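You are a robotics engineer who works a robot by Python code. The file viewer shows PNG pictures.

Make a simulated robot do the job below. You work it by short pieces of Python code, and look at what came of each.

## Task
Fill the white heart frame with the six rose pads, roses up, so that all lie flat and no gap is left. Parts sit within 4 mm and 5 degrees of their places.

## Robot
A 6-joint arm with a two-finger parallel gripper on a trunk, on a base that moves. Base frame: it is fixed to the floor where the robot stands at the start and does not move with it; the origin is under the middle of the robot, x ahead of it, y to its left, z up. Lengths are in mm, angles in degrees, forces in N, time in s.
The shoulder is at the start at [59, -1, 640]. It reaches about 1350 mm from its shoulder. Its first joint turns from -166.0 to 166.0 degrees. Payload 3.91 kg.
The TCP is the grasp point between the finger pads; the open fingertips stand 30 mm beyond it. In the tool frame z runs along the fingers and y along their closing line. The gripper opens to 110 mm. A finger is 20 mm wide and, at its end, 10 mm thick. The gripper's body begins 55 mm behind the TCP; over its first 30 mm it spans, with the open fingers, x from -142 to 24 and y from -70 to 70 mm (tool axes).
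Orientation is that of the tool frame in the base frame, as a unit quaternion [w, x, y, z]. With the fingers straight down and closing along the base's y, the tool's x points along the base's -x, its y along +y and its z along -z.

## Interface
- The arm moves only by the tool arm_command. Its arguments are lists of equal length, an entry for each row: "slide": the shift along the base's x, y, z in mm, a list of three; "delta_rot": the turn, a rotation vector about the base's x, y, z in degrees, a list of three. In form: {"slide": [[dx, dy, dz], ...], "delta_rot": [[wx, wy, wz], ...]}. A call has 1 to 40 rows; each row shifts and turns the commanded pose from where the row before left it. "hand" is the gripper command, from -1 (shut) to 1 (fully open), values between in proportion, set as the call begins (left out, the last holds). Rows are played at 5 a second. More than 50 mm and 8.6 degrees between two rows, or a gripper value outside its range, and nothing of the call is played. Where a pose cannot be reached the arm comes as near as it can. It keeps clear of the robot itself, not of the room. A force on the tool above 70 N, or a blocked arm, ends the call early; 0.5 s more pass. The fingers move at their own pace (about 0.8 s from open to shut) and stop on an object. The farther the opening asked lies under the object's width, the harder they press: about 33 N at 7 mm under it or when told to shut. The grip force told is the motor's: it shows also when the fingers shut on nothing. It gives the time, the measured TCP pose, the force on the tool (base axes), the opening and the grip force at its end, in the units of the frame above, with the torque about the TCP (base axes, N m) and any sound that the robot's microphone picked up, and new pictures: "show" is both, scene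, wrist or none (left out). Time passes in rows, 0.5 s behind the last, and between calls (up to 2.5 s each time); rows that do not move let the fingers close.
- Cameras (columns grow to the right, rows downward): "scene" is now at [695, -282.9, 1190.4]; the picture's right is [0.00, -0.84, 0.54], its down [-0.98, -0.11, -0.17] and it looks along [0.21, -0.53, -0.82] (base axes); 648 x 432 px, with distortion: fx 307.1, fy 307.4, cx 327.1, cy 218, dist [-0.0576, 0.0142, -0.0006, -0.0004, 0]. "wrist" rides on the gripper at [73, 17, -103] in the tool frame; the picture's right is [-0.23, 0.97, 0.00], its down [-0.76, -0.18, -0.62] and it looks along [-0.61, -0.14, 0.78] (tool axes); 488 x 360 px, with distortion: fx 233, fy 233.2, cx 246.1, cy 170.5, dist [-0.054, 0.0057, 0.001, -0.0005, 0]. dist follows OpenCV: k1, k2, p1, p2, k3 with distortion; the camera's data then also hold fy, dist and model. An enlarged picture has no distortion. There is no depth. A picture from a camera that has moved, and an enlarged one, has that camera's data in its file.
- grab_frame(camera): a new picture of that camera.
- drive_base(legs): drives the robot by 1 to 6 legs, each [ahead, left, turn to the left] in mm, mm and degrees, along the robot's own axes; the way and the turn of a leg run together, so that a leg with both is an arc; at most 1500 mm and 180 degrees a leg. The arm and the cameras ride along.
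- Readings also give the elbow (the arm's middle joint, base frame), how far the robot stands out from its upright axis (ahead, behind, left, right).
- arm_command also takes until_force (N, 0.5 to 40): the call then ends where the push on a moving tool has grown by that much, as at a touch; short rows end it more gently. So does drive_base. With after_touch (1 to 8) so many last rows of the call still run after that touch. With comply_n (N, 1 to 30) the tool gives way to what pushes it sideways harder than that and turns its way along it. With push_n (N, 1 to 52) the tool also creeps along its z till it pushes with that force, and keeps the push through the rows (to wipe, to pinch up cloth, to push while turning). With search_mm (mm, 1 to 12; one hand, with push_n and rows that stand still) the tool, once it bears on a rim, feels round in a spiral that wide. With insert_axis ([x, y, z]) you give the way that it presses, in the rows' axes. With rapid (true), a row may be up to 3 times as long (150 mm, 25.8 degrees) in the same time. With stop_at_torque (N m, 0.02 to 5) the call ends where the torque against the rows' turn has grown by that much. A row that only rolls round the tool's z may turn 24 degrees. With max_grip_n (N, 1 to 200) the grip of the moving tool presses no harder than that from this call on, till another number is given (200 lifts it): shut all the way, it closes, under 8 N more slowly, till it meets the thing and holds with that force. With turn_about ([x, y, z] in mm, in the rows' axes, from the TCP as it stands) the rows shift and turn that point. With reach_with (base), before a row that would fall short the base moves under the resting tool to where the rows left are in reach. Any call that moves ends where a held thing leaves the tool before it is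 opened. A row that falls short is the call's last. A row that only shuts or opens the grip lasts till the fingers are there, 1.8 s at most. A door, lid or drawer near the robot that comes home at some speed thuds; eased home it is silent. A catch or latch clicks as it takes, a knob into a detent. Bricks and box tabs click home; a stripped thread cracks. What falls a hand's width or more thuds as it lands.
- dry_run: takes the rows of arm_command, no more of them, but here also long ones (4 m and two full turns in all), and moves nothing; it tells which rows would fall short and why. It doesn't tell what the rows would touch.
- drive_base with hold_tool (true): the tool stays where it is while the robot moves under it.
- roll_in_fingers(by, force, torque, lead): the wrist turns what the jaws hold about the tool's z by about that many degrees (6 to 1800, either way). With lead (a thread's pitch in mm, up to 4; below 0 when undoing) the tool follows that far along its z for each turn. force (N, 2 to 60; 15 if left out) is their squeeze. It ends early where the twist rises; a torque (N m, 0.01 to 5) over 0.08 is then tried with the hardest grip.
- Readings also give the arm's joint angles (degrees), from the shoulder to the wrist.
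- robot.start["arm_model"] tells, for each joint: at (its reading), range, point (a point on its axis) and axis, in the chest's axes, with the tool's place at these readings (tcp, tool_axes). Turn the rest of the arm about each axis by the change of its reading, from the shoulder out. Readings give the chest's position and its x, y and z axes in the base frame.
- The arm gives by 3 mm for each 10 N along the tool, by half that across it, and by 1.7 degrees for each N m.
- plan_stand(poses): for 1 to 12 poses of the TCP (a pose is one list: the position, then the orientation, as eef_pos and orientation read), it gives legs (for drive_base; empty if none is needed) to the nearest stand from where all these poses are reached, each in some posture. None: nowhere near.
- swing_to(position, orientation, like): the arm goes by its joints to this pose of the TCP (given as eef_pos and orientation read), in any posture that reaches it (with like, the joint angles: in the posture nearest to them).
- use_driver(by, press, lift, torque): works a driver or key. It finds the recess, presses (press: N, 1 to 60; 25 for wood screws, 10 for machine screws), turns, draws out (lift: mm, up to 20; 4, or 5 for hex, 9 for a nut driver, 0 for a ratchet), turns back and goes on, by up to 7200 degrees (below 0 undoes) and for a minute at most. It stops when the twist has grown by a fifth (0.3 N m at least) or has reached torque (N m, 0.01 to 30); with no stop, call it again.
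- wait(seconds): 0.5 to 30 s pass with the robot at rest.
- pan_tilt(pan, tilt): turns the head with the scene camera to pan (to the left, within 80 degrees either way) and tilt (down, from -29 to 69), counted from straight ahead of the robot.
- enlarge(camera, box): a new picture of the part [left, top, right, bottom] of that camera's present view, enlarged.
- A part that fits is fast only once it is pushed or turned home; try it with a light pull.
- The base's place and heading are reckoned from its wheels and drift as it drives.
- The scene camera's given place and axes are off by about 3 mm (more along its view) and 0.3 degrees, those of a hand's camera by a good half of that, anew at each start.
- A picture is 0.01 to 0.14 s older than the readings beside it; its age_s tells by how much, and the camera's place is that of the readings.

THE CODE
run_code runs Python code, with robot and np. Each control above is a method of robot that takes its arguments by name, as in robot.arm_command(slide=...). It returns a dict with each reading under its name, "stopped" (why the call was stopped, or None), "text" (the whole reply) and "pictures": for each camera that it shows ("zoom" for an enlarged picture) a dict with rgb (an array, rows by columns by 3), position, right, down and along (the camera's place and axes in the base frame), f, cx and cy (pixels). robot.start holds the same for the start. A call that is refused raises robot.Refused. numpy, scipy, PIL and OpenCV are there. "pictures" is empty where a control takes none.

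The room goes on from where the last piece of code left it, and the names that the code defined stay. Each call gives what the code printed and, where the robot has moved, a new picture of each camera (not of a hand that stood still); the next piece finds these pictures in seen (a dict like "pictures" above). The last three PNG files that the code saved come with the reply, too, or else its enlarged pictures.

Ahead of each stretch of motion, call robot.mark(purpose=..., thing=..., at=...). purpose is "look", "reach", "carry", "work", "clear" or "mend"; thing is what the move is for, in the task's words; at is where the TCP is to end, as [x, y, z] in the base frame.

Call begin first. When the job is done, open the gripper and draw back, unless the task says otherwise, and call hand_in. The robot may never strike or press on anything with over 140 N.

Request:
begin()

```text
The code runs in /workdir/runs/start0.
time_s: 0.0
eef_pos: [566.5, -238.2, 1131.1]
orientation: [-0.001, 0.0, 1.0, -0.001]
force: [0.2, -0.3, -0.1]
wrist_torque: [0.02, 0.03, 0.02]
finger_gap: 109.8
grasp_force: 0.1
joint angles: [25.3, -3.2, 0.0, 87.6, 0.1, 95.3, -25.3]
elbow: [69.5, -6.8, 1234.1]
robot x, y, heading: [-0.4, 2.0, 0.1]
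stands out: [712.0, 304.0, 305.0, 312.0]
chest position: [64.1, -0.2, 645.2]
chest axes: [[1.0, -0.0006, -0.0064], [0.0006, 1.0, -0.0001], [0.0064, 0.0001, 1.0]]
head pan, tilt: [-32.7, -12.0]
at 0 s; pictures: scene, wrist
```

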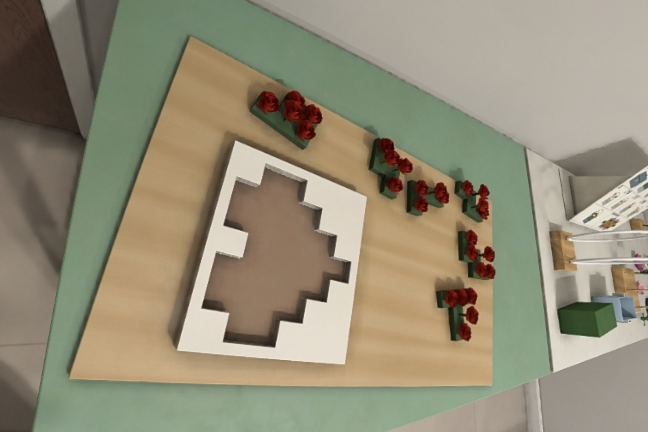

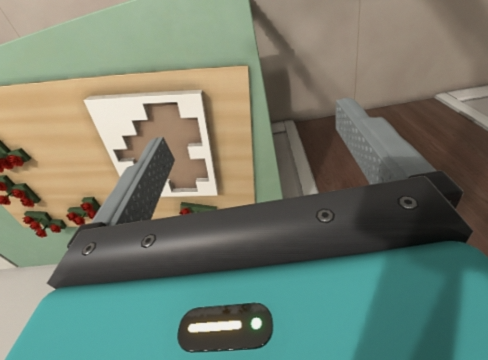

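```python
import numpy as np, cv2
from PIL import Image
s=robot.start
for k,v in s.items():
    if k!='pictures': print(k,':',v)
for c,p in s['pictures'].items():
    print(c,{k:v for k,v in p.items() if k!='rgb'})
r=robot.enlarge(camera='scene',box=[160,120,400,380])
z=r['pictures']['zoom']; print({k:v for k,v in z.items() if k!='rgb'}, z['rgb'].shape)
Z0=z
r=robot.enlarge(camera='scene',box=[350,120,520,360])
z=r['pictures']['zoom']; print({k:v for k,v in z.items() if k!='rgb'}, z['rgb'].shape)
Z1=z
r=robot.enlarge(camera='scene',box=[230,70,350,170])
z=r['pictures']['zoom']; print({k:v for k,v in z.items() if k!='rgb'}, z['rgb'].shape)
Z2=z
```

```text
stopped : None
text : time_s: 0.0
eef_pos: [566.5, -238.2, 1131.1]
orientation: [-0.001, 0.0, 1.0, -0.001]
force: [0.2, -0.3, -0.1]
wrist_torque: [0.02, 0.03, 0.02]
finger_gap: 109.8
grasp_force: 0.1
joint angles: [25.3, -3.2, 0.0, 87.6, 0.1, 95.3, -25.3]
elbow: [69.5, -6.8, 1234.1]
robot x, y, heading: [-0.4, 2.0, 0.1]
stands out: [712.0, 304.0, 305.0, 312.0]
chest position: [64.1, -0.2, 645.2]
chest axes: [[1.0, -0.0006, -0.0064], [0.0006, 1.0, -0.0001], [0.0064, 0.0001, 1.0]]
head pan, tilt: [-32.7, -12.0]
time_s : 0.0
eef_pos : [566.5, -238.2, 1131.1]
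orientation : [-0.001, 0.0, 1.0, -0.001]
force : [0.2, -0.3, -0.1]
wrist_torque : [0.02, 0.03, 0.02]
finger_gap : 109.8
grasp_force : 0.1
joint angles : [25.3, -3.2, 0.0, 87.6, 0.1, 95.3, -25.3]
elbow : [69.5, -6.8, 1234.1]
robot x, y, heading : [-0.4, 2.0, 0.1]
stands out : [712.0, 304.0, 305.0, 312.0]
chest position : [64.1, -0.2, 645.2]
chest axes : [[1.0, -0.0006, -0.0064], [0.0006, 1.0, -0.0001], [0.0064, 0.0001, 1.0]]
head pan, tilt : [-32.7, -12.0]
arm_model : {'at': [25.34, -3.21, 0.0, 87.6, 0.08, 95.33, -25.33], 'range': [[-164.0, 164.0], [-84.0, 118.0], [0.0, 0.0], [2.0, 147.0], [-164.0, 164.0], [-115.0, 115.0], [-172.0, 172.0]], 'point': [[-3.1, -0.1, -154.4], [-4.1, -0.1, -4.4], [-14.2, 4.2, 173.1], [3.8, -5.7, 590.1], [156.8, -78.4, 654.2], [491.2, -236.9, 692.7], [492.0, -236.9, 622.7]], 'axis': [[0.0064, 0.0001, -1.0], [0.428, 0.9038, 0.0029], [0.0, 0.0, 0.0], [0.428, 0.9038, 0.0029], [0.8988, -0.426, 0.1035], [0.4279, 0.9038, 0.0043], [0.0115, -0.0007, -0.9999]], 'slides': [False, False, False, False, False, False, False], 'tcp': [493.6, -237.0, 487.7], 'tool_axes': [[-0.9999, 0.0002, -0.0115], [0.0002, 1.0, -0.0006], [0.0115, -0.0007, -0.9999]]}
scene {'position': array([ 695. , -282.9, 1190.4]), 'right': array([ 1.000e-04, -8.408e-01,  5.413e-01]), 'down': array([-0.9784, -0.1119, -0.1737]), 'along': array([ 0.2066, -0.5296, -0.8227]), 'f': 307.1, 'cx': 327.1, 'cy': 218.0, 'fy': 307.4, 'dist': array([-0.0576,  0.0142, -0.0006, -0.0004,  0.    ]), 'model': 'radial', 'age_s': 0.02}
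wrist {'position': array([ 494.1, -221.6, 1234.7]), 'right': array([ 0.229 ,  0.9734, -0.0012]), 'down': array([ 0.7629, -0.1788,  0.6213]), 'along': array([ 0.6047, -0.1432, -0.7835]), 'f': 233.0, 'cx': 246.1, 'cy': 170.5, 'fy': 233.2, 'dist': array([-0.054 ,  0.0057,  0.001 , -0.0005,  0.    ]), 'model': 'radial', 'age_s': 0.032}
{'position': array([ 695. , -282.9, 1190.4]), 'right': array([ 1.000e-04, -8.408e-01,  5.413e-01]), 'down': array([-0.9784, -0.1119, -0.1737]), 'along': array([ 0.2066, -0.5296, -0.8227]), 'f': 502.0, 'cx': 403.9, 'cy': 163.2, 'age_s': 0.02} (436, 648, 3)
{'position': array([ 695. , -282.9, 1190.4]), 'right': array([ 1.000e-04, -8.408e-01,  5.413e-01]), 'down': array([-0.9784, -0.1119, -0.1737]), 'along': array([ 0.2066, -0.5296, -0.8227]), 'f': 541.9, 'cx': 127.7, 'cy': 177.2, 'age_s': 0.02} (436, 648, 3)
{'position': array([ 695. , -282.9, 1190.4]), 'right': array([ 1.000e-04, -8.408e-01,  5.413e-01]), 'down': array([-0.9784, -0.1119, -0.1737]), 'along': array([ 0.2066, -0.5296, -0.8227]), 'f': 1309.6, 'cx': 484.9, 'cy': 641.1, 'age_s': 0.02} (436, 648, 3)
at 0 s; pictures: 002_zoom.png, 003_zoom.png, 004_zoom.png
```

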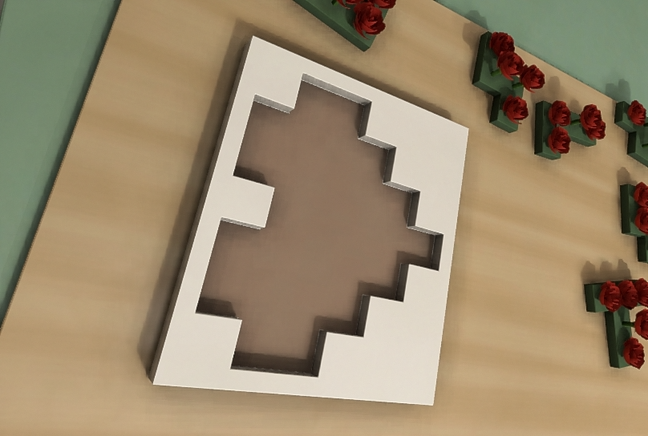

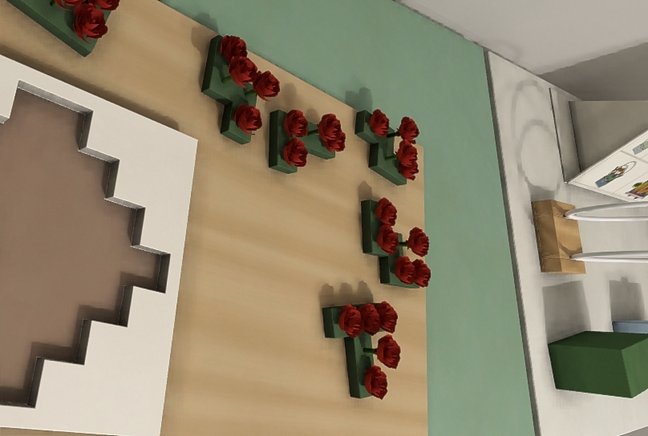

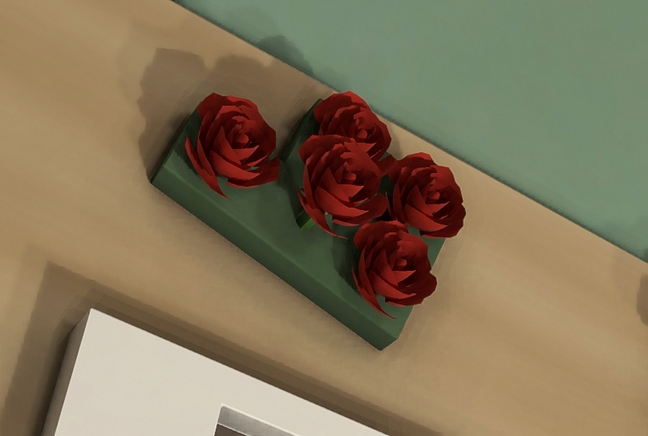

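```python
def ray(p,u,v):
    f=p['f']; fy=p.get('fy',f)
    if 'dist' in p and p['dist'] is not None:
        K=np.array([[f,0,p['cx']],[0,fy,p['cy']],[0,0,1.]])
        x,y=cv2.undistortPointsIter(np.array([[[u,v]]],float),K,np.array(p['dist'],float),None,None,(cv2.TERM_CRITERIA_COUNT|cv2.TERM_CRITERIA_EPS,50,1e-9))[0,0]
    else:
        x=(u-p['cx'])/f; y=(v-p['cy'])/fy
    d=np.array(p['right'])*x+np.array(p['down'])*y+np.array(p['along'])
    return np.array(p['position'],float), d/np.linalg.norm(d)
def onz(p,u,v,z):
    o,d=ray(p,u,v); return o+d*(z-o[2])/d[2]
def proj(p,X):
    X=np.atleast_2d(np.array(X,float))-np.array(p['position'])
    x=X@np.array(p['right']); y=X@np.array(p['down']); z=X@np.array(p['along'])
    x=x/z;y=y/z
    if 'dist' in p and p['dist'] is not None:
        k1,k2,p1,p2,k3=p['dist']; r2=x*x+y*y; a=1+k1*r2+k2*r2*r2+k3*r2**3
        x,y=x*a+2*p1*x*y+p2*(r2+2*x*x), y*a+p1*(r2+2*y*y)+2*p2*x*y
    return np.stack([x*p['f']+p['cx'],y*p.get('fy',p['f'])+p['cy']],-1)
def tri(obs):
    A=np.zeros((3,3));b=np.zeros(3);R=[]
    for p,u,v in obs:
        o,d=ray(p,u,v);M=np.eye(3)-np.outer(d,d);A+=M;b+=M@o;R.append((o,M))
    X=np.linalg.solve(A,b)
    return X,[round(float(np.linalg.norm(M@(X-o))),2) for o,M in R]
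np.set_printoptions(precision=2,suppress=True,linewidth=160)
S0=robot.start['pictures']['scene'];W0=robot.start['pictures']['wrist']
r=robot.enlarge(camera='wrist',box=[70,70,250,205]);WZ0=r['pictures']['zoom'];print({k:v for k,v in WZ0.items() if k!='rgb'},WZ0['rgb'].shape)
r=robot.enlarge(camera='wrist',box=[0,130,140,250]);WZ1=r['pictures']['zoom'];print({k:v for k,v in WZ1.items() if k!='rgb'},WZ1['rgb'].shape)
```

```text
{'position': array([ 494.1, -221.6, 1234.7]), 'right': array([ 0.23,  0.97, -0.  ]), 'down': array([ 0.76, -0.18,  0.62]), 'along': array([ 0.6 , -0.14, -0.78]), 'f': 597.5, 'cx': 474.0, 'cy': 268.8, 'age_s': 0.032} (360, 488, 3)
{'position': array([ 494.1, -221.6, 1234.7]), 'right': array([ 0.23,  0.97, -0.  ]), 'down': array([ 0.76, -0.18,  0.62]), 'along': array([ 0.6 , -0.14, -0.78]), 'f': 656.0, 'cx': 763.9, 'cy': 122.1, 'age_s': 0.032} (360, 488, 3)
at 0 s; pictures: 005_zoom.png, 006_zoom.png
```

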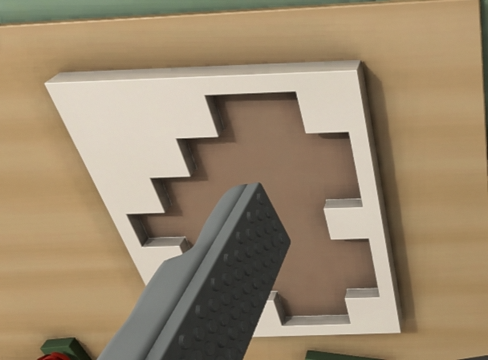

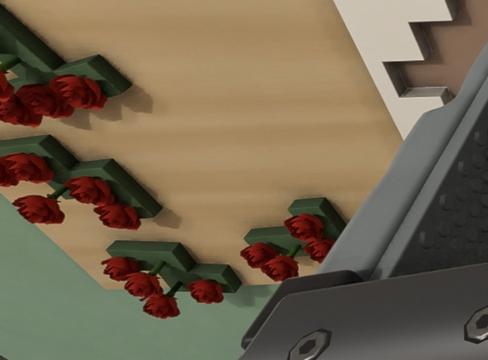

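```python
print(tri([(Z0,253,36),(WZ0,401,333)]))
print(tri([(Z0,433,404),(WZ0,45,83)]))
print(tri([(Z0,154,384),(WZ0,360,68)]))
# board corners
print(tri([(S0,70,378),(W0,248,66)]))
print(tri([(S0,491.5,203),(WZ1,104,289)]))
```

```text
(array([ 871.14, -380.95,  824.81]), [1.57, 1.57])
(array([ 581.47, -557.1 ,  814.81]), [2.29, 2.29])
(array([ 623.01, -334.81,  815.19]), [0.47, 0.47])
(array([ 601.79, -242.65,  795.87]), [1.24, 1.24])
(array([  889.28, -1032.13,   797.72]), [3.32, 3.32])
at 0 s; pictures: none, as the robot has not moved
```

```python
def tiles(cam,box,zoom=4):
    W,H=(648,432) if cam=='scene' else (488,360)
    w,h=W/zoom,H/zoom
    l,t,rr,b=box
    nx=max(1,int(np.ceil((rr-l-w)/(w*0.8)))+1); ny=max(1,int(np.ceil((b-t-h)/(h*0.8)))+1)
    out=[]
    for y in np.linspace(t,max(t,b-h),ny):
        for x in np.linspace(l,max(l,rr-w),nx):
            x0=min(max(0,x),W-w);y0=min(max(0,y),H-h)
            out.append(robot.enlarge(camera=cam,box=[int(x0),int(y0),int(x0+w),int(y0+h)])['pictures']['zoom'])
    return out
def ortho(ps,xr,yr,z,res=0.5):
    # image: up=+x, left=+y
    xs=np.arange(xr[1],xr[0],-res); ys=np.arange(yr[1],yr[0],-res)
    X,Y=np.meshgrid(xs,ys,indexing='ij'); P=np.stack([X.ravel(),Y.ravel(),np.full(X.size,z)],-1)
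    out=np.zeros(X.shape+(3,),np.uint8); best=np.full(X.shape,-1.0)
    for p in ps:
        uv=proj(p,P).reshape(X.shape+(2,)).astype(np.float32); H,W=p['rgb'].shape[:2]
        m=np.minimum(np.minimum(uv[...,0],W-1-uv[...,0]),np.minimum(uv[...,1],H-1-uv[...,1]))
        im=cv2.remap(np.ascontiguousarray(p['rgb']),uv[...,0],uv[...,1],cv2.INTER_CUBIC)
        k=(m>best)&(m>=0); out[k]=im[k]; best[k]=m[k]
    return out
def grid(im,xr,yr,res,step=50):
    im=im.copy()
    for x in np.arange(np.ceil(xr[0]/step)*step,xr[1],step):
        v=int(round((xr[1]-x)/res)); cv2.line(im,(0,v),(12,v),(0,0,255),1); cv2.putText(im,str(int(x)),(14,v+4),0,0.4,(0,0,255),1)
    for y in np.arange(np.ceil(yr[0]/step)*step,yr[1],step):
        u=int(round((yr[1]-y)/res)); cv2.line(im,(u,0),(u,12),(0,0,255),1); cv2.putText(im,str(int(y)),(u-18,24),0,0.4,(0,0,255),1)
    return im
T0=tiles('scene',[150,70,520,380],zoom=5)
print(len(T0))
xr=(500,1030);yr=(-1080,-250)
Image.fromarray(grid(ortho(T0,xr,yr,813,0.6),xr,yr,0.6)).save('map0.png')
```

```text
20
at 0 s; pictures: map0.png
```

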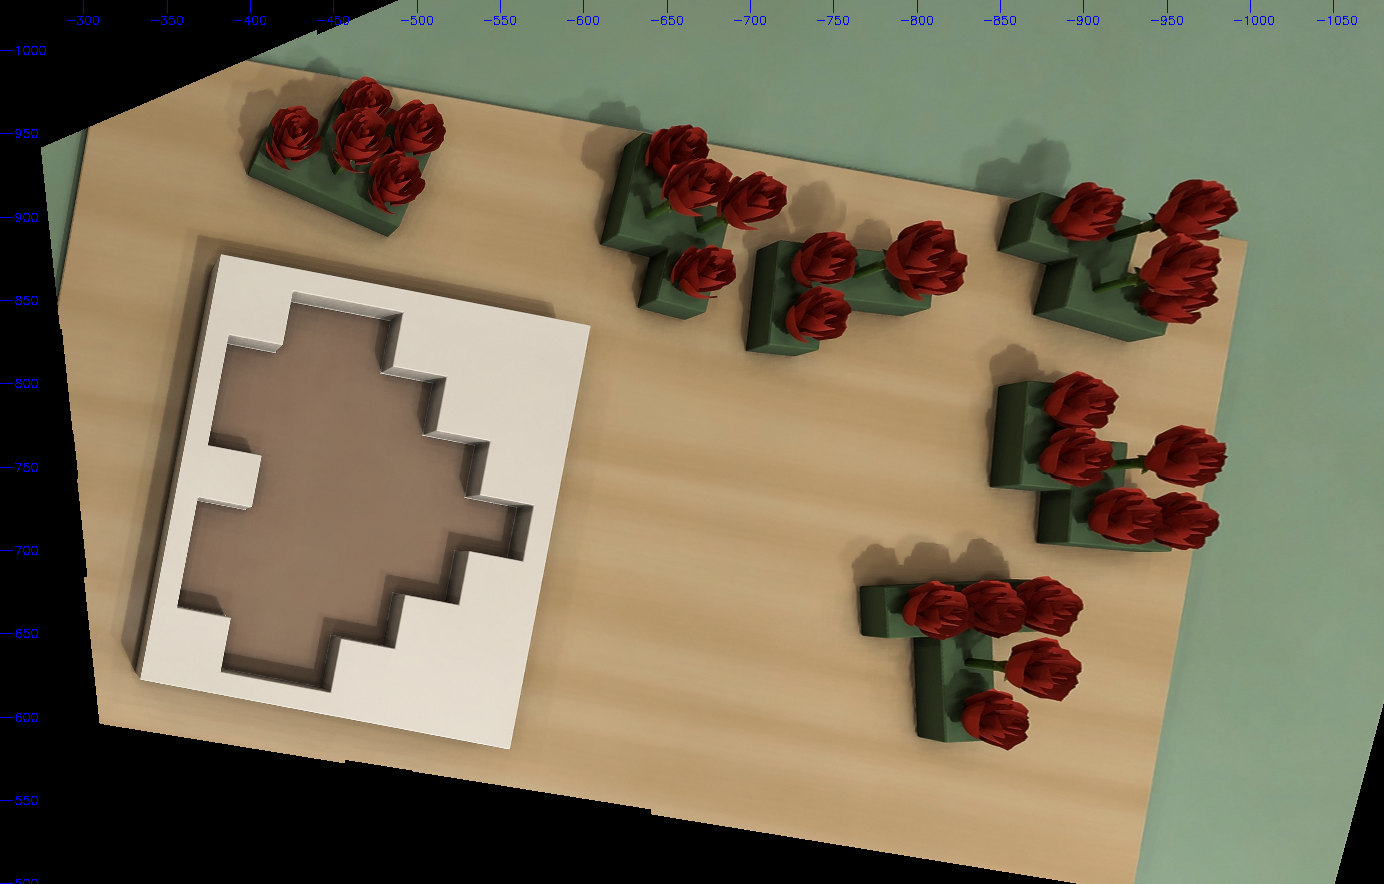

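```python
ZF=robot.enlarge(camera='scene',box=[405,275,513,347])['pictures']['zoom']
ZE=robot.enlarge(camera='scene',box=[420,218,528,290])['pictures']['zoom']
ZD=robot.enlarge(camera='scene',box=[395,160,503,232])['pictures']['zoom']
```

```text
at 0 s; pictures: 027_zoom.png, 028_zoom.png, 029_zoom.png
```

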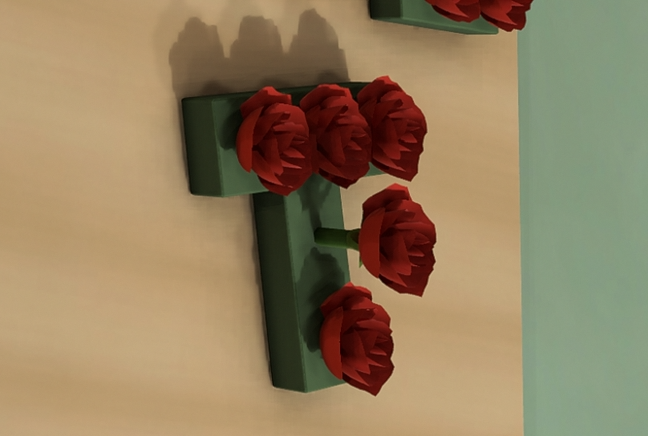

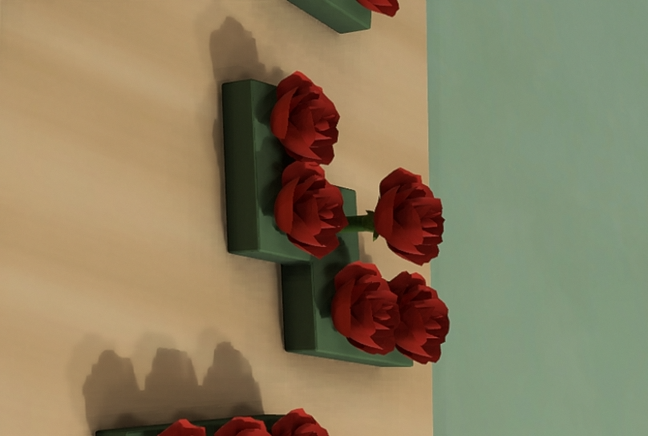

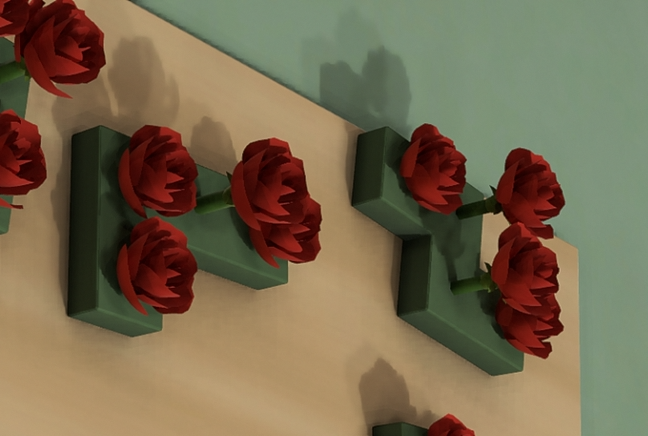

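```python
ZB=robot.enlarge(camera='scene',box=[345,132,453,204])['pictures']['zoom']
WA=robot.enlarge(camera='wrist',box=[0,185,82,245])['pictures']['zoom']
WB=robot.enlarge(camera='wrist',box=[0,135,90,205])['pictures']['zoom']
```

```text
at 0 s; pictures: 030_zoom.png, 031_zoom.png, 032_zoom.png
```

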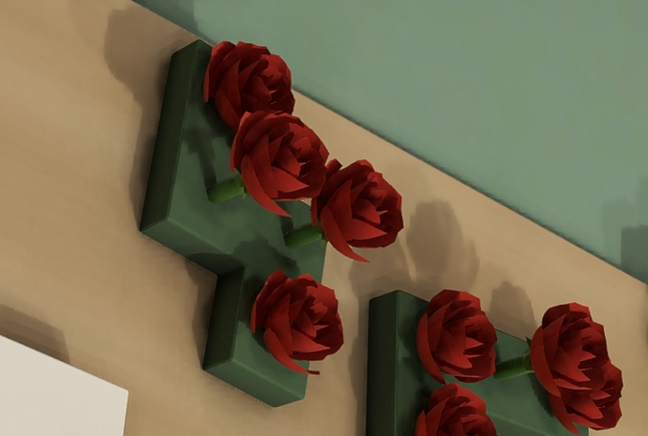

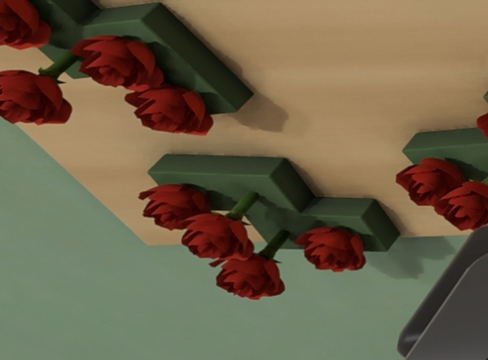

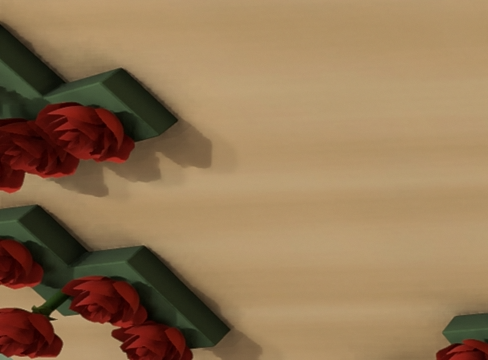

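```python
import itertools
PADS={'A':([(0,1),(0,0),(0,-1),(1,0),(1,-1)],[(0,0)]),
'B':([(1,0),(0,0),(0,-1),(-1,-1)],[(0,0),(0,-1)]),
'C':([(0,1),(-1,1),(0,0),(0,-1)],[(0,0)]),
'D':([(0,1),(0,0),(-1,0),(-1,-1)],[(0,0),(-1,0)]),
'E':([(1,1),(0,1),(0,0),(-1,0),(-1,-1)],[(0,0)]),
'F':([(1,1),(1,0),(1,-1),(0,0),(-1,0)],[(0,0)])}
rows=[[1,2,4,5],range(7),range(7),range(1,6),range(2,5),[3]]
HEART={(k-3,-r) for r,c in enumerate(rows) for k in c}
def rot(c,k):
    x,y=c
    for _ in range(k%4): x,y=-y,x
    return (x,y)
PL={}
for n,(cs,t) in PADS.items():
    PL[n]=[];seen_=set()
    for k in (0,1,-1,2):
        for o in HEART:
            s_=frozenset((o[0]+rot(c,k)[0],o[1]+rot(c,k)[1]) for c in cs)
            if s_<=HEART and s_ not in seen_:
                seen_.add(s_);PL[n].append((k,o,s_,[(o[0]+rot(c,k)[0],o[1]+rot(c,k)[1]) for c in t]))
SOL=[]
def rec(free,left,cur):
    if not left: SOL.append(dict(cur));return
    c=min(free)
    for n in left:
        for p in PL[n]:
            if c in p[2] and p[2]<=free:
                cur[n]=p;rec(free-p[2],[m for m in left if m!=n],cur);del cur[n]
rec(frozenset(HEART),list(PADS),{})
print(len(SOL))
for s_ in SOL:
    print({n:(s_[n][0]*90,s_[n][1]) for n in sorted(s_)})
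    for x in range(3,-4,-1):
        print(' '.join(next((n if (x,y) in s_[n][3] else n.lower() for n in s_ if (x,y) in s_[n][2]),'.') for y in range(0,-6,-1)))
print('table edge')
for uv in [(33,430),(120,0),(240,0),(388,431),(551,371),(524,146)]: print(onz(S0,*uv,794))
for uv in [(262,0),(270,120),(0,45),(175,0)]: print('w',onz(W0,*uv,794))
for uv in [(290,122),(310,190),(436,95),(488,120)]: print('floor',onz(W0,*uv,0))
```

```text
1
{'A': (180, (0, -4)), 'B': (90, (2, -1)), 'C': (90, (-1, -2)), 'D': (0, (2, -3)), 'E': (0, (-2, -1)), 'F': (0, (0, -1))}
. B b . . .
b B d D . .
f f f D d .
. F c a A a
e f C a a .
e E c c . .
. e e . . .
table edge
[ 560.37 -219.28  794.  ]
[1038.22 -229.26  794.  ]
[1122.48 -376.92  794.  ]
[ 461.96 -653.33  794.  ]
[  457.14 -1252.02   794.  ]
[ 1106.79 -1267.88   794.  ]
w [ 509.92 -200.28  794.  ]
w [ 715.93 -223.56  794.  ]
w [ 455.44 -663.63  794.  ]
w [ 477.86 -332.3   794.  ]
floor [1154.36 -115.49    0.  ]
floor [1729.02  -35.96    0.  ]
floor [1165.36  704.86    0.  ]
floor [1399.31 1074.93    0.  ]
at 0 s; pictures: none, as the robot has not moved
```

```python
robot.mark(purpose='look',thing='floor beside the table and the fingers',at=[566.5,-238.2,1131.1])
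r=robot.pan_tilt(pan=0,tilt=35)
print(r['text']); S1=r['pictures']['scene']; print({k:v for k,v in S1.items() if k!='rgb'})
```

```text
time_s: 1.5
eef_pos: [567.5, -238.0, 1129.7]
orientation: [-0.002, 0.0, 1.0, -0.001]
force: [0.1, -0.3, -1.0]
wrist_torque: [0.02, 0.0, 0.04]
finger_gap: 109.8
grasp_force: 0.0
joint angles: [25.3, -3.2, 0.0, 87.6, 0.1, 95.4, -25.3]
elbow: [70.1, -6.3, 1234.2]
robot x, y, heading: [-0.0, 2.3, 0.1]
stands out: [679.0, 304.0, 305.0, 306.0]
chest position: [64.6, -0.5, 643.7]
chest axes: [[1.0, -0.0004, -0.0069], [0.0004, 1.0, -0.0004], [0.0069, 0.0004, 1.0]]
head pan, tilt: [-3.5, 29.9]
cut short: leg 1
{'position': array([ 629.2, -242.7, 1169.6]), 'right': array([-0.  , -1.  ,  0.06]), 'down': array([-0.87,  0.03,  0.5 ]), 'along': array([-0.5 , -0.05, -0.86]), 'f': 307.1, 'cx': 327.1, 'cy': 218.0, 'fy': 307.4, 'dist': array([-0.06,  0.01, -0.  , -0.  ,  0.  ]), 'model': 'radial', 'age_s': 0.046}
at 1 s; pictures: scene, wrist
```

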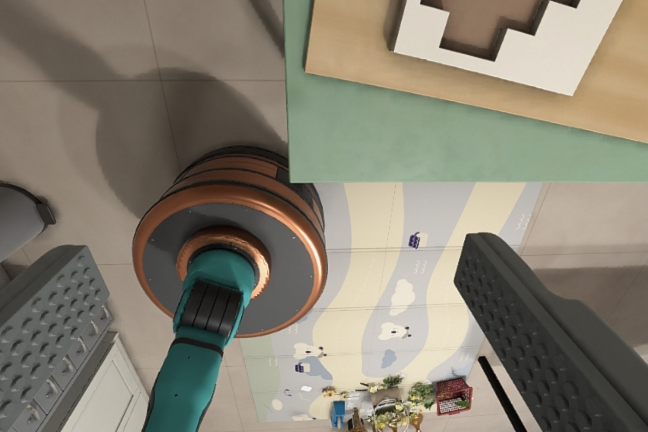

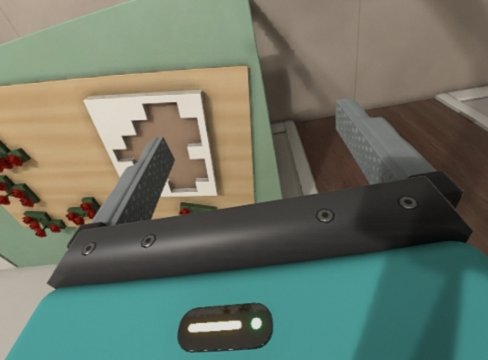

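```python
r=robot.grab_frame(camera='scene'); print(r['text']); S1=r['pictures']['scene']; print(S1['position'],S1['along'])
for uv in [(289,183),(648,182),(284,0)]: print('table',onz(S1,*uv,794))
for uv in [(395,183),(545,183),(258,420),(480,358),(453,395),(340,400)]: print('floor',onz(S1,*uv,0))
from scipy.spatial.transform import Rotation as Ro
def Rtool(yaw): return Ro.from_euler('z',yaw,degrees=True)*Ro.from_quat([0,1,0,0])
def q_of(R): x,y,z,w=R.as_quat(); return [w,x,y,z]
def R_of(q): return Ro.from_quat([q[1],q[2],q[3],q[0]])
poses=[[880,-905,960]+q_of(Rtool(0)),[940,-455,960]+q_of(Rtool(0)),[745,-900,960]+q_of(Rtool(0)),[660,-400,870]+q_of(Rtool(0))]
print(robot.plan_stand(poses=poses)['text'])
```

```text
taken
[ 629.2 -242.7 1169.6] [-0.5  -0.05 -0.86]
table [ 466.46 -215.59  794.  ]
table [ 455.93 -749.2   794.  ]
table [ 668.41 -222.21  794.  ]
floor [ 110.64 -601.72    0.  ]
floor [   95.52 -1290.44     0.  ]
floor [-1719.4    186.16     0.  ]
floor [-1141.38 -1315.5      0.  ]
floor [-1560.9  -1227.45     0.  ]
floor [-1513.79  -404.7      0.  ]
legs: [[150.0, -525.0, 0.0]]
at 1 s; pictures: scene, wrist
```

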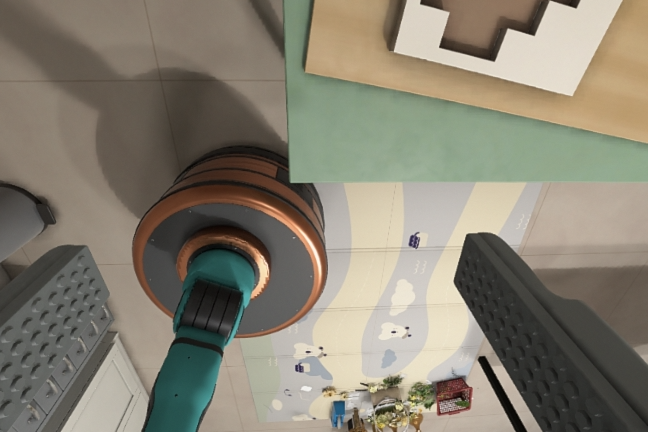

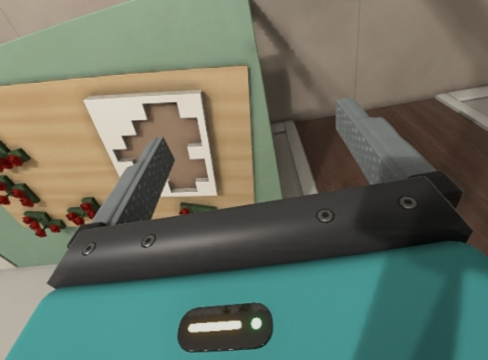

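```python
robot.mark(purpose='reach',thing='rose pads',at=[607,-838,1130])
r=robot.drive_base(legs=[[40,-600,0]])
print(r['text']); R2=r
```

```text
time_s: 4.9
eef_pos: [603.9, -828.9, 1129.8]
orientation: [-0.001, 0.004, 1.0, 0.001]
force: [0.1, -0.2, 0.9]
wrist_torque: [-0.01, -0.01, -0.02]
finger_gap: 109.8
grasp_force: 0.1
joint angles: [26.1, -4.8, 0.0, 88.1, 0.4, 95.7, -26.1]
elbow: [93.4, -587.8, 1232.8]
robot x, y, heading: [40.0, -587.5, -0.6]
stands out: [678.0, 303.0, 305.0, 306.0]
chest position: [110.6, -589.6, 640.5]
chest axes: [[0.9998, -0.0066, -0.0208], [0.0066, 1.0, 0.0005], [0.0208, -0.0007, 0.9998]]
head pan, tilt: [-3.5, 29.9]
at 5 s; pictures: scene, wrist
```

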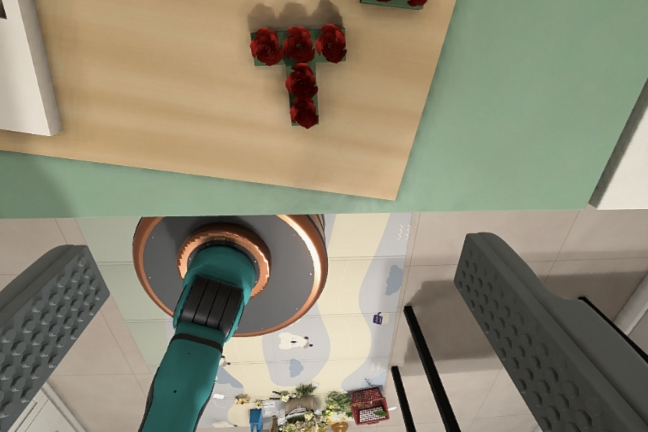

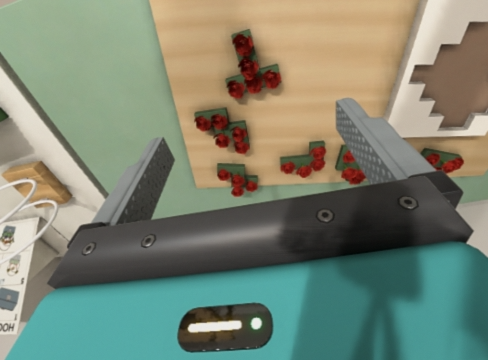

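```python
def merge(ts,f):
    # merge enlarged tiles of one camera into one pinhole picture
    x0=min(-t['cx']/t['f'] for t in ts); x1=max((t['rgb'].shape[1]-1-t['cx'])/t['f'] for t in ts)
    y0=min(-t['cy']/t['f'] for t in ts); y1=max((t['rgb'].shape[0]-1-t['cy'])/t['f'] for t in ts)
    W=int((x1-x0)*f);H=int((y1-y0)*f);cx=-x0*f;cy=-y0*f
    out=np.zeros((H,W,3),np.uint8);best=np.full((H,W),-1,np.float32)
    for t in ts:
        h,w=t['rgb'].shape[:2]
        a0=max(0,int(cx-t['cx']/t['f']*f));a1=min(W,int(cx+(w-t['cx'])/t['f']*f)+1)
        b0=max(0,int(cy-t['cy']/t['f']*f));b1=min(H,int(cy+(h-t['cy'])/t['f']*f)+1)
        U,V=np.meshgrid(np.arange(a0,a1),np.arange(b0,b1))
        u=((U-cx)/f*t['f']+t['cx']).astype(np.float32);v=((V-cy)/f*t['f']+t['cy']).astype(np.float32)
        m=np.minimum(np.minimum(u,w-1-u),np.minimum(v,h-1-v))
        im=cv2.remap(np.ascontiguousarray(t['rgb']),u,v,cv2.INTER_LINEAR)
        k=(m>best[b0:b1,a0:a1])&(m>=0)
        out[b0:b1,a0:a1][k]=im[k];best[b0:b1,a0:a1][k]=m[k]
    t=ts[0]
    return dict(rgb=out,position=t['position'],right=t['right'],down=t['down'],along=t['along'],f=f,cx=cx,cy=cy)
VIEWS={}
def snap(name,cam,box,rd,zoom=4):
    ts=tiles(cam,box,zoom)
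    v=merge(ts,(307.1 if cam=='scene' else 233.)*zoom); v['cam']=cam; v['tcp']=np.array(rd['eef_pos']); v['q']=np.array(rd['orientation'])
    VIEWS[name]=v; return v
v=merge(T0,307.1*5); v['cam']='scene0'; v['tcp']=np.array(robot.start['eef_pos']); v['q']=np.array(robot.start['orientation']); VIEWS['s0']=v
v=snap('s2','scene',[0,0,470,210],R2,5); print(v['rgb'].shape,v['position'])
v=snap('w2','wrist',[170,0,488,205],R2,5); print(v['rgb'].shape,v['position'])
def crop(v,X,half,scale=1):
    uv=proj(v,X)[0].astype(int); im=v['rgb'][max(0,uv[1]-half):uv[1]+half,max(0,uv[0]-half):uv[0]+half]
    return cv2.resize(im,None,fx=scale,fy=scale,interpolation=cv2.INTER_CUBIC)
Image.fromarray(crop(VIEWS['s2'],[645,-820,815],380,1.3)).save('a.png')
Image.fromarray(VIEWS['w2']['rgb']).save('b.png')
```

```text
(1123, 2477, 3) [ 666.1 -835.3 1169.8]
(1128, 1728, 3) [ 531.2 -813.5 1233. ]
at 5 s; pictures: a.png, b.png
```

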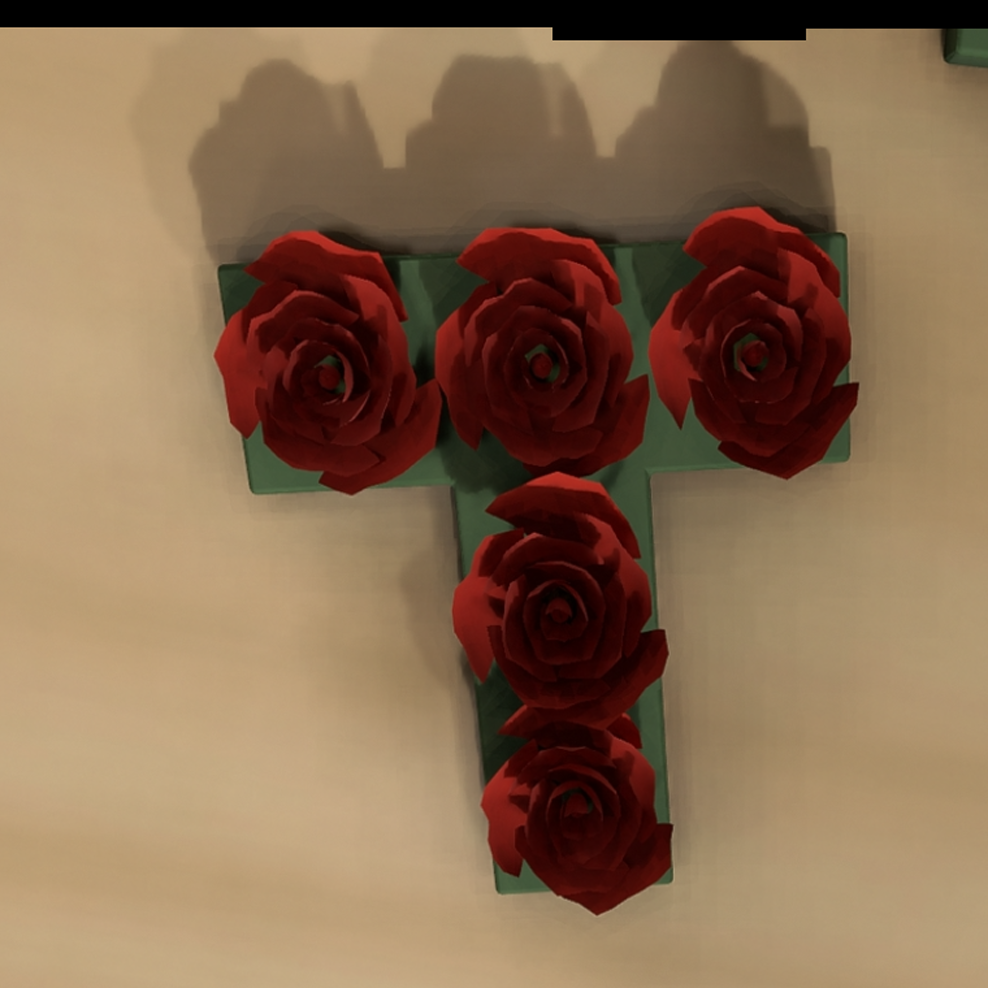

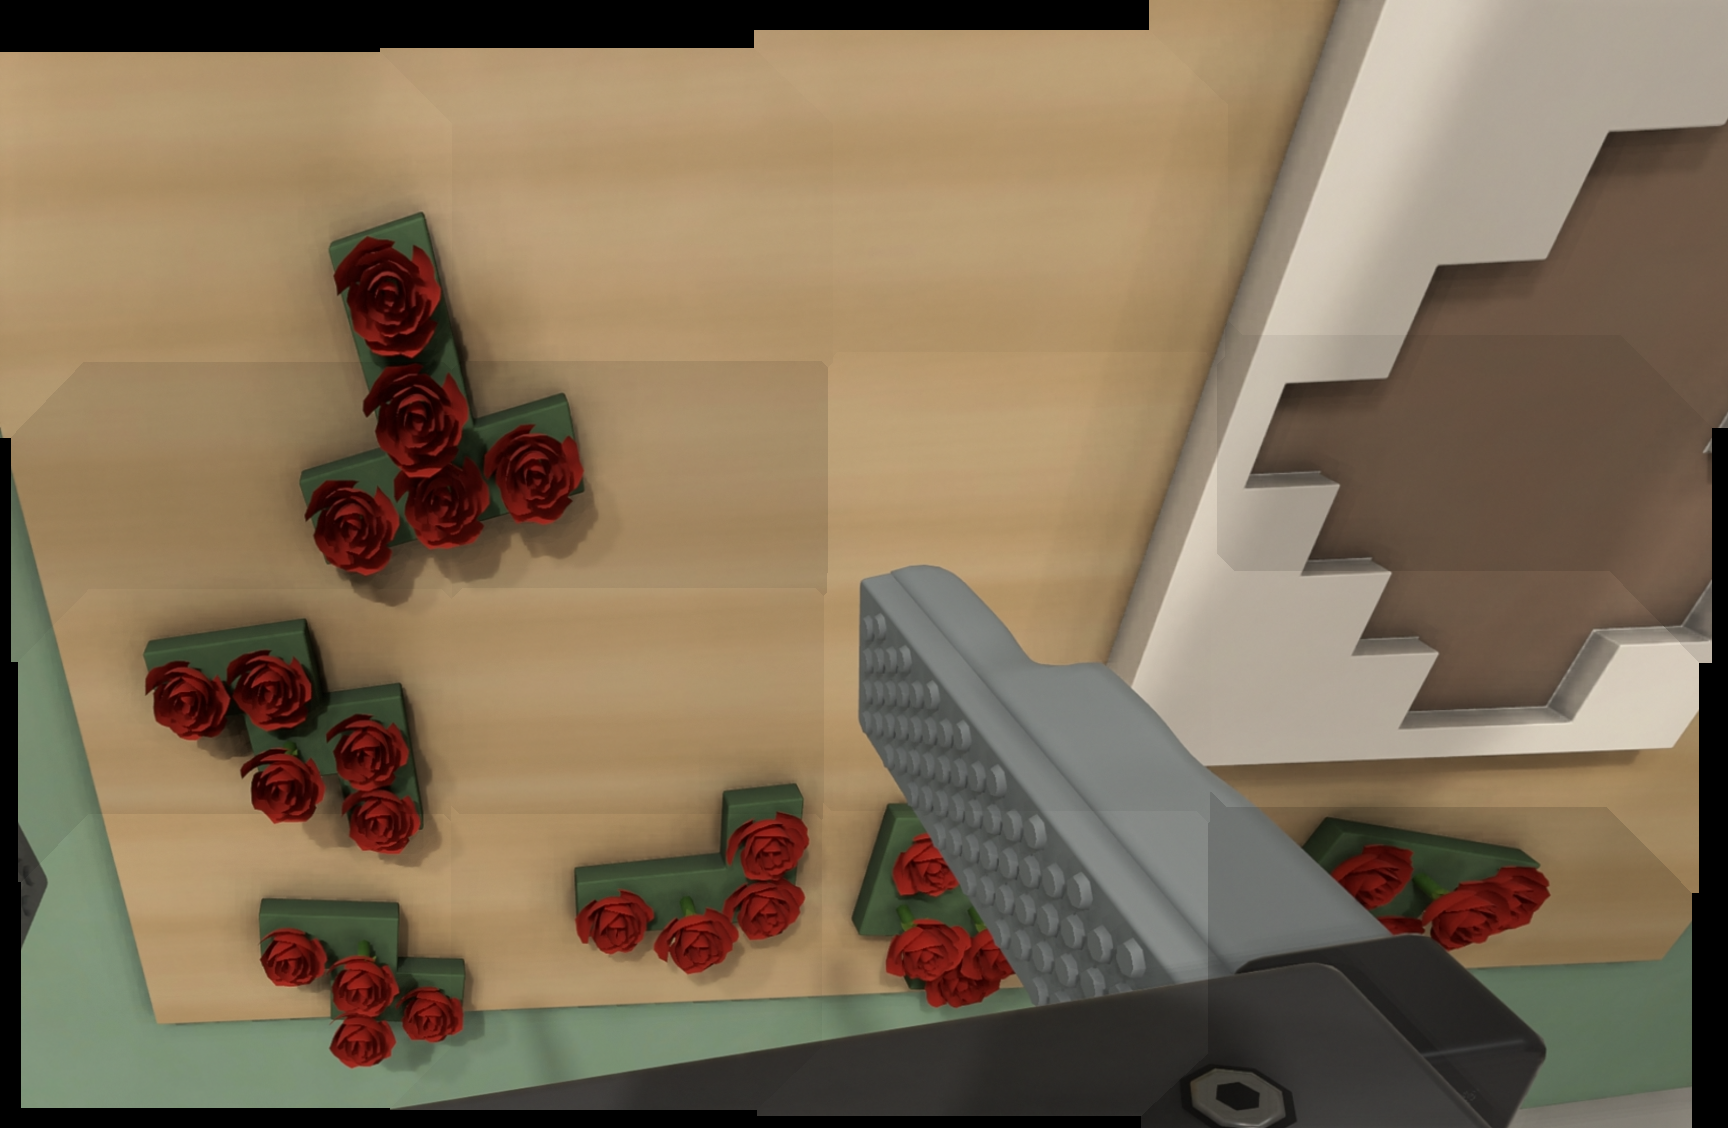

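```python
from scipy.optimize import least_squares
from scipy.ndimage import map_coordinates, gaussian_filter1d
def outline(cells):
    cs=set(cells);E={}
    for (x,y) in cs:
        if (x,y-1) not in cs: E[(x-.5,y-.5)]=(x+.5,y-.5)
        if (x+1,y) not in cs: E[(x+.5,y-.5)]=(x+.5,y+.5)
        if (x,y+1) not in cs: E[(x+.5,y+.5)]=(x-.5,y+.5)
        if (x-1,y) not in cs: E[(x-.5,y+.5)]=(x-.5,y-.5)
    p=min(E);L=[p]
    while E[L[-1]]!=p: L.append(E[L[-1]])
    L=np.array(L);keep=[i for i in range(len(L)) if np.linalg.norm(L[i-1]+L[(i+1)%len(L)]-2*L[i])>1e-6]
    return L[keep]   # counter-clockwise
OUT={n:outline(PADS[n][0]) for n in PADS}; OUT['H']=outline(HEART)[::-1]
def offset(L,d): # move edges by d along the right-hand (outward) normal
    t=np.roll(L,-1,0)-L;t/=np.linalg.norm(t,axis=1)[:,None];n=np.stack([t[:,1],-t[:,0]],1)
    return L+d*(n+np.roll(n,1,0))
# parameters: name -> [value, prior mean, prior sigma]
P={}
def addp(k,v,s): P[k]=[np.atleast_1d(np.array(v,float)).copy(),np.atleast_1d(np.array(v,float)).copy(),np.broadcast_to(np.array(s,float),np.atleast_1d(v).shape).copy()]
def vals(): return {k:v[0] for k,v in P.items()}
addp('c',30,2);addp('gp',0.5,1);addp('gf',0.5,1);addp('hp',14,4);addp('zb',797,10);addp('hf',16,5);addp('hfl',3,3);addp('rb',0.7,0.3)
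addp('rim',[127,-127,27,-197],10);addp('tilt',[0,0],0.2)
for c in ('wrist','scene'): addp('cam_'+c,np.zeros(6),[2,2,2,.25,.25,.25])
addp('cam_scene0',np.zeros(6),[15,15,15,1,1,1])
def camof(vn,V):
    v=VIEWS[vn];Rt=R_of(v['q']).as_matrix();e=V['cam_'+v['cam']]
    Rc=np.stack([v['right'],v['down'],v['along']],1)
    Rc=Rt@Ro.from_rotvec(np.radians(e[3:])).as_matrix()@Rt.T@Rc; C=v['position']+Rt@e[:3]
    k='pose_'+v.get('stop',vn)
    if k in V:
        w=V[k];dR=Ro.from_rotvec(np.radians(w[3:])).as_matrix();Rc=dR@Rc;C=v['tcp']+w[:3]+dR@(C-v['tcp'])
    return C,Rc
def toolof(vn,V):
    v=VIEWS[vn];Rt=R_of(v['q']).as_matrix();k='pose_'+v.get('stop',vn);t=v['tcp']
    if k in V:
        w=V[k];Rt=Ro.from_rotvec(np.radians(w[3:])).as_matrix()@Rt;t=t+w[:3]
    return t,Rt
def cv(vn,V=None):
    V=V or vals();C,Rc=camof(vn,V);v=dict(VIEWS[vn]);v.update(position=C,right=Rc[:,0],down=Rc[:,1],along=Rc[:,2]);return v
def Rz(a): a=np.radians(a);return np.array([[np.cos(a),-np.sin(a),0],[np.sin(a),np.cos(a),0],[0,0,1]])
FLIP=np.diag([-1.,1,-1])
def objpose(on,vn,V):
    p=V['o_'+on]
    if on[1]=='h':  # in the hand: offset and turn in the upright tool frame
        t,Rt=toolof(vn,V);U=Rt@FLIP
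        return t+U@p[:3],U@Ro.from_rotvec(np.radians([p[3],p[4],0])).as_matrix()@Rz(p[5])
    T=Ro.from_rotvec(np.radians([V['tilt'][0],V['tilt'][1],0])).as_matrix()
    z=V['zb'][0]+(V['hfl'][0] if on[1]=='1' else 0)
    c0=np.array([730,-600,0.]);q=T@(np.array([p[0],p[1],0])-c0)
    return np.array([p[0],p[1],z+q[2]]),T@Rz(p[2])
def prisms(on,V):
    c=V['c'][0]
    if on[0]=='H':
        a,b,d,e=V['rim']
        return [(offset(OUT['H']*c,-V['gf'][0]),V['hfl'][0],V['hf'][0]),(np.array([[b,e],[a,e],[a,d],[b,d]]),0,V['hf'][0])]
    return [(offset(OUT[on[0]]*c,-V['gp'][0]),0,V['hp'][0])]
def edge3(on,V,pose,key):
    # axis of the rounded edge, its direction
    pi,i,kind=key;L,z0,z1=prisms(on,V)[pi];r=V['rb'][0]
    if on[0]=='H' and kind=='b': r=0
    L=offset(L,-r);a=L[i];b=L[(i+1)%len(L)]
    if kind=='t': A=[*a,z1-r];B=[*b,z1-r]
    elif kind=='b': A=[*a,z0+r];B=[*b,z0+r]
    else: A=[*a,z0];B=[*a,z1]
    t,R=pose;return t+R@np.array(A),t+R@np.array(B),r
def inpoly(L,q):
    x,y=q[...,0],q[...,1];ins=np.zeros(x.shape,bool)
    for a,b in zip(L,np.roll(L,-1,0)):
        if abs(a[1]-b[1])>1e-6: ins^=((a[1]>y)!=(b[1]>y))&(x<a[0]+(y-a[1])*(b[0]-a[0])/(b[1]-a[1]))
    return ins
def blocked(X,C,vn,V,objs):
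    # is the ray camera->X cut by any object
    d=C-X;d/=np.linalg.norm(d,axis=1)[:,None];S=np.arange(2.5,110,1.5)
    Q=X[:,None]+d[:,None]*S[None,:,None];bl=np.zeros(len(X),bool);c=V['c'][0]
    for on in objs:
        t,R=objpose(on,vn,V);q=(Q-t)@R;pr=prisms(on,V)
        if np.min(np.linalg.norm(q[...,:2],axis=-1))>(260 if on[0]=='H' else 90): continue
        if on[0]=='H': m=inpoly(offset(pr[1][0],-.3),q)&~inpoly(offset(pr[0][0],-.3),q)&(q[...,2]<pr[0][2]-.3)&(q[...,2]>0)
        else: m=inpoly(offset(pr[0][0],-.3),q)&(q[...,2]<pr[0][2]-.3)&(q[...,2]>.3)
        bl|=m.any(1)
    return bl
OBS={}
def measure(vn,on,rng=3.0,step=3.0):
    V=vals();v=cv(vn,V);C=v['position'];pose=objpose(on,vn,V);t0,R0=pose;Cl=(C-t0)@R0
    im=VIEWS[vn].setdefault('flt',cv2.GaussianBlur(v['rgb'].astype(np.float32),(0,0),0.8));H,W=im.shape[:2];res=[]
    for pi,(L,z0,z1) in enumerate(prisms(on,V)):
        T=np.roll(L,-1,0)-L;T/=np.linalg.norm(T,axis=1)[:,None];N=np.stack([T[:,1],-T[:,0]],1)
        dv=((Cl[:2]-L)*N).sum(1);vis=dv>0
        for i in range(len(L)):
            keys=[]
            if on[0]=='H':
                if not vis[i]: keys.append(('t',np.r_[N[i],1.]))
            else:
                keys.append(('b',np.r_[N[i],-1.]) if vis[i] else ('t',np.r_[N[i],1.]))
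                if vis[i]!=vis[i-1] and T[i-1][0]*T[i][1]-T[i-1][1]*T[i][0]>0: keys.append(('v',np.r_[N[i]+N[i-1],0]))
            for kind,outv in keys:
                key=(pi,i,kind);A,B,r=edge3(on,V,pose,key);ln=np.linalg.norm(B-A);tt=(B-A)/ln
                s=np.arange(2.5,ln-2.4,step)
                if not len(s): continue
                X=A+s[:,None]*tt;d=X-C;dist=np.linalg.norm(d,axis=1)
                if np.any(d@v['along']<20): continue
                n=np.cross(d[0],tt);n/=np.linalg.norm(n);sg=1 if n@(R0@outv)>0 else -1;n*=sg
                X=X+n*r;ok=~blocked(X+n*0.5,C,vn,V,VIEWS[vn]['objs'])
                uv=proj(v,X);te=proj(v,X+tt)-uv;te/=np.linalg.norm(te,axis=1)[:,None]
                ne=proj(v,X+n)-uv;nn=np.stack([-te[:,1],te[:,0]],1);sc=(ne*nn).sum(1);nn*=np.sign(sc)[:,None];sc=np.abs(sc)
                pts=[]
                for j in np.where(ok)[0]:
                    m=int(rng*sc[j])+7;k=np.arange(-m,m+1);q=uv[j]+k[:,None]*nn[j]
                    if q.min()<3 or q[:,0].max()>W-4 or q[:,1].max()>H-4: continue
                    pr=np.mean([np.stack([map_coordinates(im[...,ch],[(q+o*te[j])[:,1],(q+o*te[j])[:,0]],order=1) for ch in range(3)],1) for o in (-2,0,2)],0)
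                    Rr,G,Bl=pr.T
                    sig=-Bl if on[0]=='H' else Rr
                    g=np.gradient(sig);cand=[a for a in range(6,len(k)-6) if g[a]>=g[a-1] and g[a]>g[a+1] and g[a]>2.5]
                    best=None
                    for a in cand:
                        i_,o_=pr[a-5],pr[a+5]
                        if o_.sum()<40 or i_.sum()<15: continue
                        if on[0]=='H': good=i_[2]>105 and i_[2]>0.74*i_[0] and i_[0]>i_[1]-1 and i_[0]>i_[2]+4 and o_[2]<0.8*i_[2] and o_[0]<1.7*o_[1]
                        else: good=i_[1]>1.08*i_[0] and i_[1]>1.1*i_[2] and i_[1]<135 and o_[0]<1.6*o_[1] and o_[0]>i_[0]+22 and o_[0]>0.95*o_[1]
                        if good and (best is None or g[a]>g[best]): best=a
                    if best is None: continue
                    a=best;den=g[a-1]-2*g[a]+g[a+1];off=0.5*(g[a-1]-g[a+1])/den if den<0 else 0
                    pts.append(uv[j]+(k[a]+off)*nn[j])
                if pts:
                    pts=np.array(pts);dd=np.stack([(pts[:,0]-v['cx'])/v['f'],(pts[:,1]-v['cy'])/v['f'],np.ones(len(pts))],1)
                    res.append((key,sg,pts,dd))
    OBS[(vn,on)]=res;return sum(len(x[2]) for x in res)
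def resid1(vn,on,V,mm=False):
    C,Rc=camof(vn,V);pose=objpose(on,vn,V);out=[]
    for key,sg,pts,dd in OBS[(vn,on)]:
        A,B,r=edge3(on,V,pose,key);n=np.cross(dd@Rc.T,B-A);n/=np.linalg.norm(n,axis=1)[:,None]
        e=sg*(n@(C-A))-r
        out.append(e if mm else e/(0.1+0.0006*np.linalg.norm(A-C))/np.sqrt(max(1,len(e)/3)))
    return np.concatenate(out) if out else np.zeros(0)
def deps(vn,on):
    v=VIEWS[vn];d={'c','rb','cam_'+v['cam'],'pose_'+v.get('stop',vn),'o_'+on}
    d|={'gf','hf','hfl','rim'} if on[0]=='H' else {'gp','hp'}
    if on[1]!='h': d|={'zb','tilt'}
    if on[1]=='1': d|={'hfl'}
    return d
COV={}
def solve(free=None,pairs=None,it=6):
    free=[k for k in P if free is None or k in free];pairs=[p for p in (pairs or OBS) if OBS.get(p)]
    idx={};n=0
    for k in free: idx[k]=n;n+=len(P[k][0])
    for _ in range(it):
        V=vals();Hh=np.zeros((n,n));g=np.zeros(n)
        for k in free:
            s=slice(idx[k],idx[k]+len(V[k]));Hh[s,s]+=np.diag(1/P[k][2]**2);g[s]+=(V[k]-P[k][1])/P[k][2]**2
        for vn,on in pairs:
            ks=[k for k in deps(vn,on) if k in idx]
            if not ks: continue
            r0=resid1(vn,on,V);J=[];I=[]
            for k in ks:
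                for j in range(len(V[k])):
                    V2=dict(V);V2[k]=V[k].copy();V2[k][j]+=1e-3;J.append((resid1(vn,on,V2)-r0)/1e-3);I.append(idx[k]+j)
            J=np.array(J).T;w=1/(1+(r0/max(0.7,1.5*np.median(np.abs(r0))))**2)
            Hh[np.ix_(I,I)]+=J.T@(J*w[:,None]);g[I]+=J.T@(w*r0)
        dx=-np.linalg.solve(Hh,g)
        for k in free: P[k][0]=P[k][0]+dx[idx[k]:idx[k]+len(P[k][0])]
        if np.abs(dx).max()<0.01: break
    sd=np.sqrt(np.diag(np.linalg.inv(Hh)))
    for k in free: COV[k]=sd[idx[k]:idx[k]+len(P[k][0])]
def report(keys=None,pairs=None):
    V=vals()
    for k in (keys or P): print(k,P[k][0],'+-',COV.get(k))
    print('; '.join('%s/%s n%d %.2f'%(vn,on,len(e),np.median(np.abs(e))) for vn,on in (pairs or OBS) if OBS.get((vn,on)) for e in [resid1(vn,on,V,True)]))
def draw(vn,fn,objs=None,scale=1.0,around=None):
    V=vals();v=cv(vn,V);im=v['rgb'].copy();allp=[]
    for on in (objs or VIEWS[vn]['objs']):
        t,R=objpose(on,vn,V)
        for L,z0,z1 in prisms(on,V):
            for z,col in ((z0,(0,255,255)),(z1,(255,255,0))):
                X=t+np.c_[L,np.full(len(L),z)]@R.T
                for a,b in zip(X,np.roll(X,-1,0)):
                    if min((a-v['position'])@v['along'],(b-v['position'])@v['along'])<15: continue
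                    uv=proj(v,[a,b]);allp+=list(uv)
                    if np.abs(uv).max()<2e4: cv2.line(im,tuple((uv[0]*8).astype(int)),tuple((uv[1]*8).astype(int)),col,1,cv2.LINE_AA,3)
        for key,sg,pts,dd in OBS.get((vn,on),[]):
            for q in pts: cv2.circle(im,tuple(np.round(q).astype(int)),2,(255,0,255),-1)
    if around and allp:
        a=np.clip(np.min(allp,0)-around,0,None).astype(int);b=(np.max(allp,0)+around).astype(int);im=im[a[1]:b[1],a[0]:b[0]]
    s=min(scale,1500/max(im.shape[:2]))
    Image.fromarray(cv2.resize(im,None,fx=s,fy=s,interpolation=cv2.INTER_AREA)).save(fn)
init={'A0':[921,-448,-23.8],'B0':[901,-634,-14],'C0':[862,-756,-7],'D0':[887,-911,-17],'E0':[749,-905,-3],'F0':[634,-828,2],'H0':[746.5,-378,-11]}
for k,p in init.items(): addp('o_'+k,p,[50,50,30])
P['rim'][0][:]=[127,-127,27,-197]
for vn in ('s0','s2','w2'): VIEWS[vn]['objs']=list(init)
VIEWS['s2']['stop']='2';VIEWS['w2']['stop']='2'
draw('s0','a.png');draw('w2','b.png');draw('s2','c.png')
```

```text
at 5 s; pictures: a.png, b.png, c.png
```

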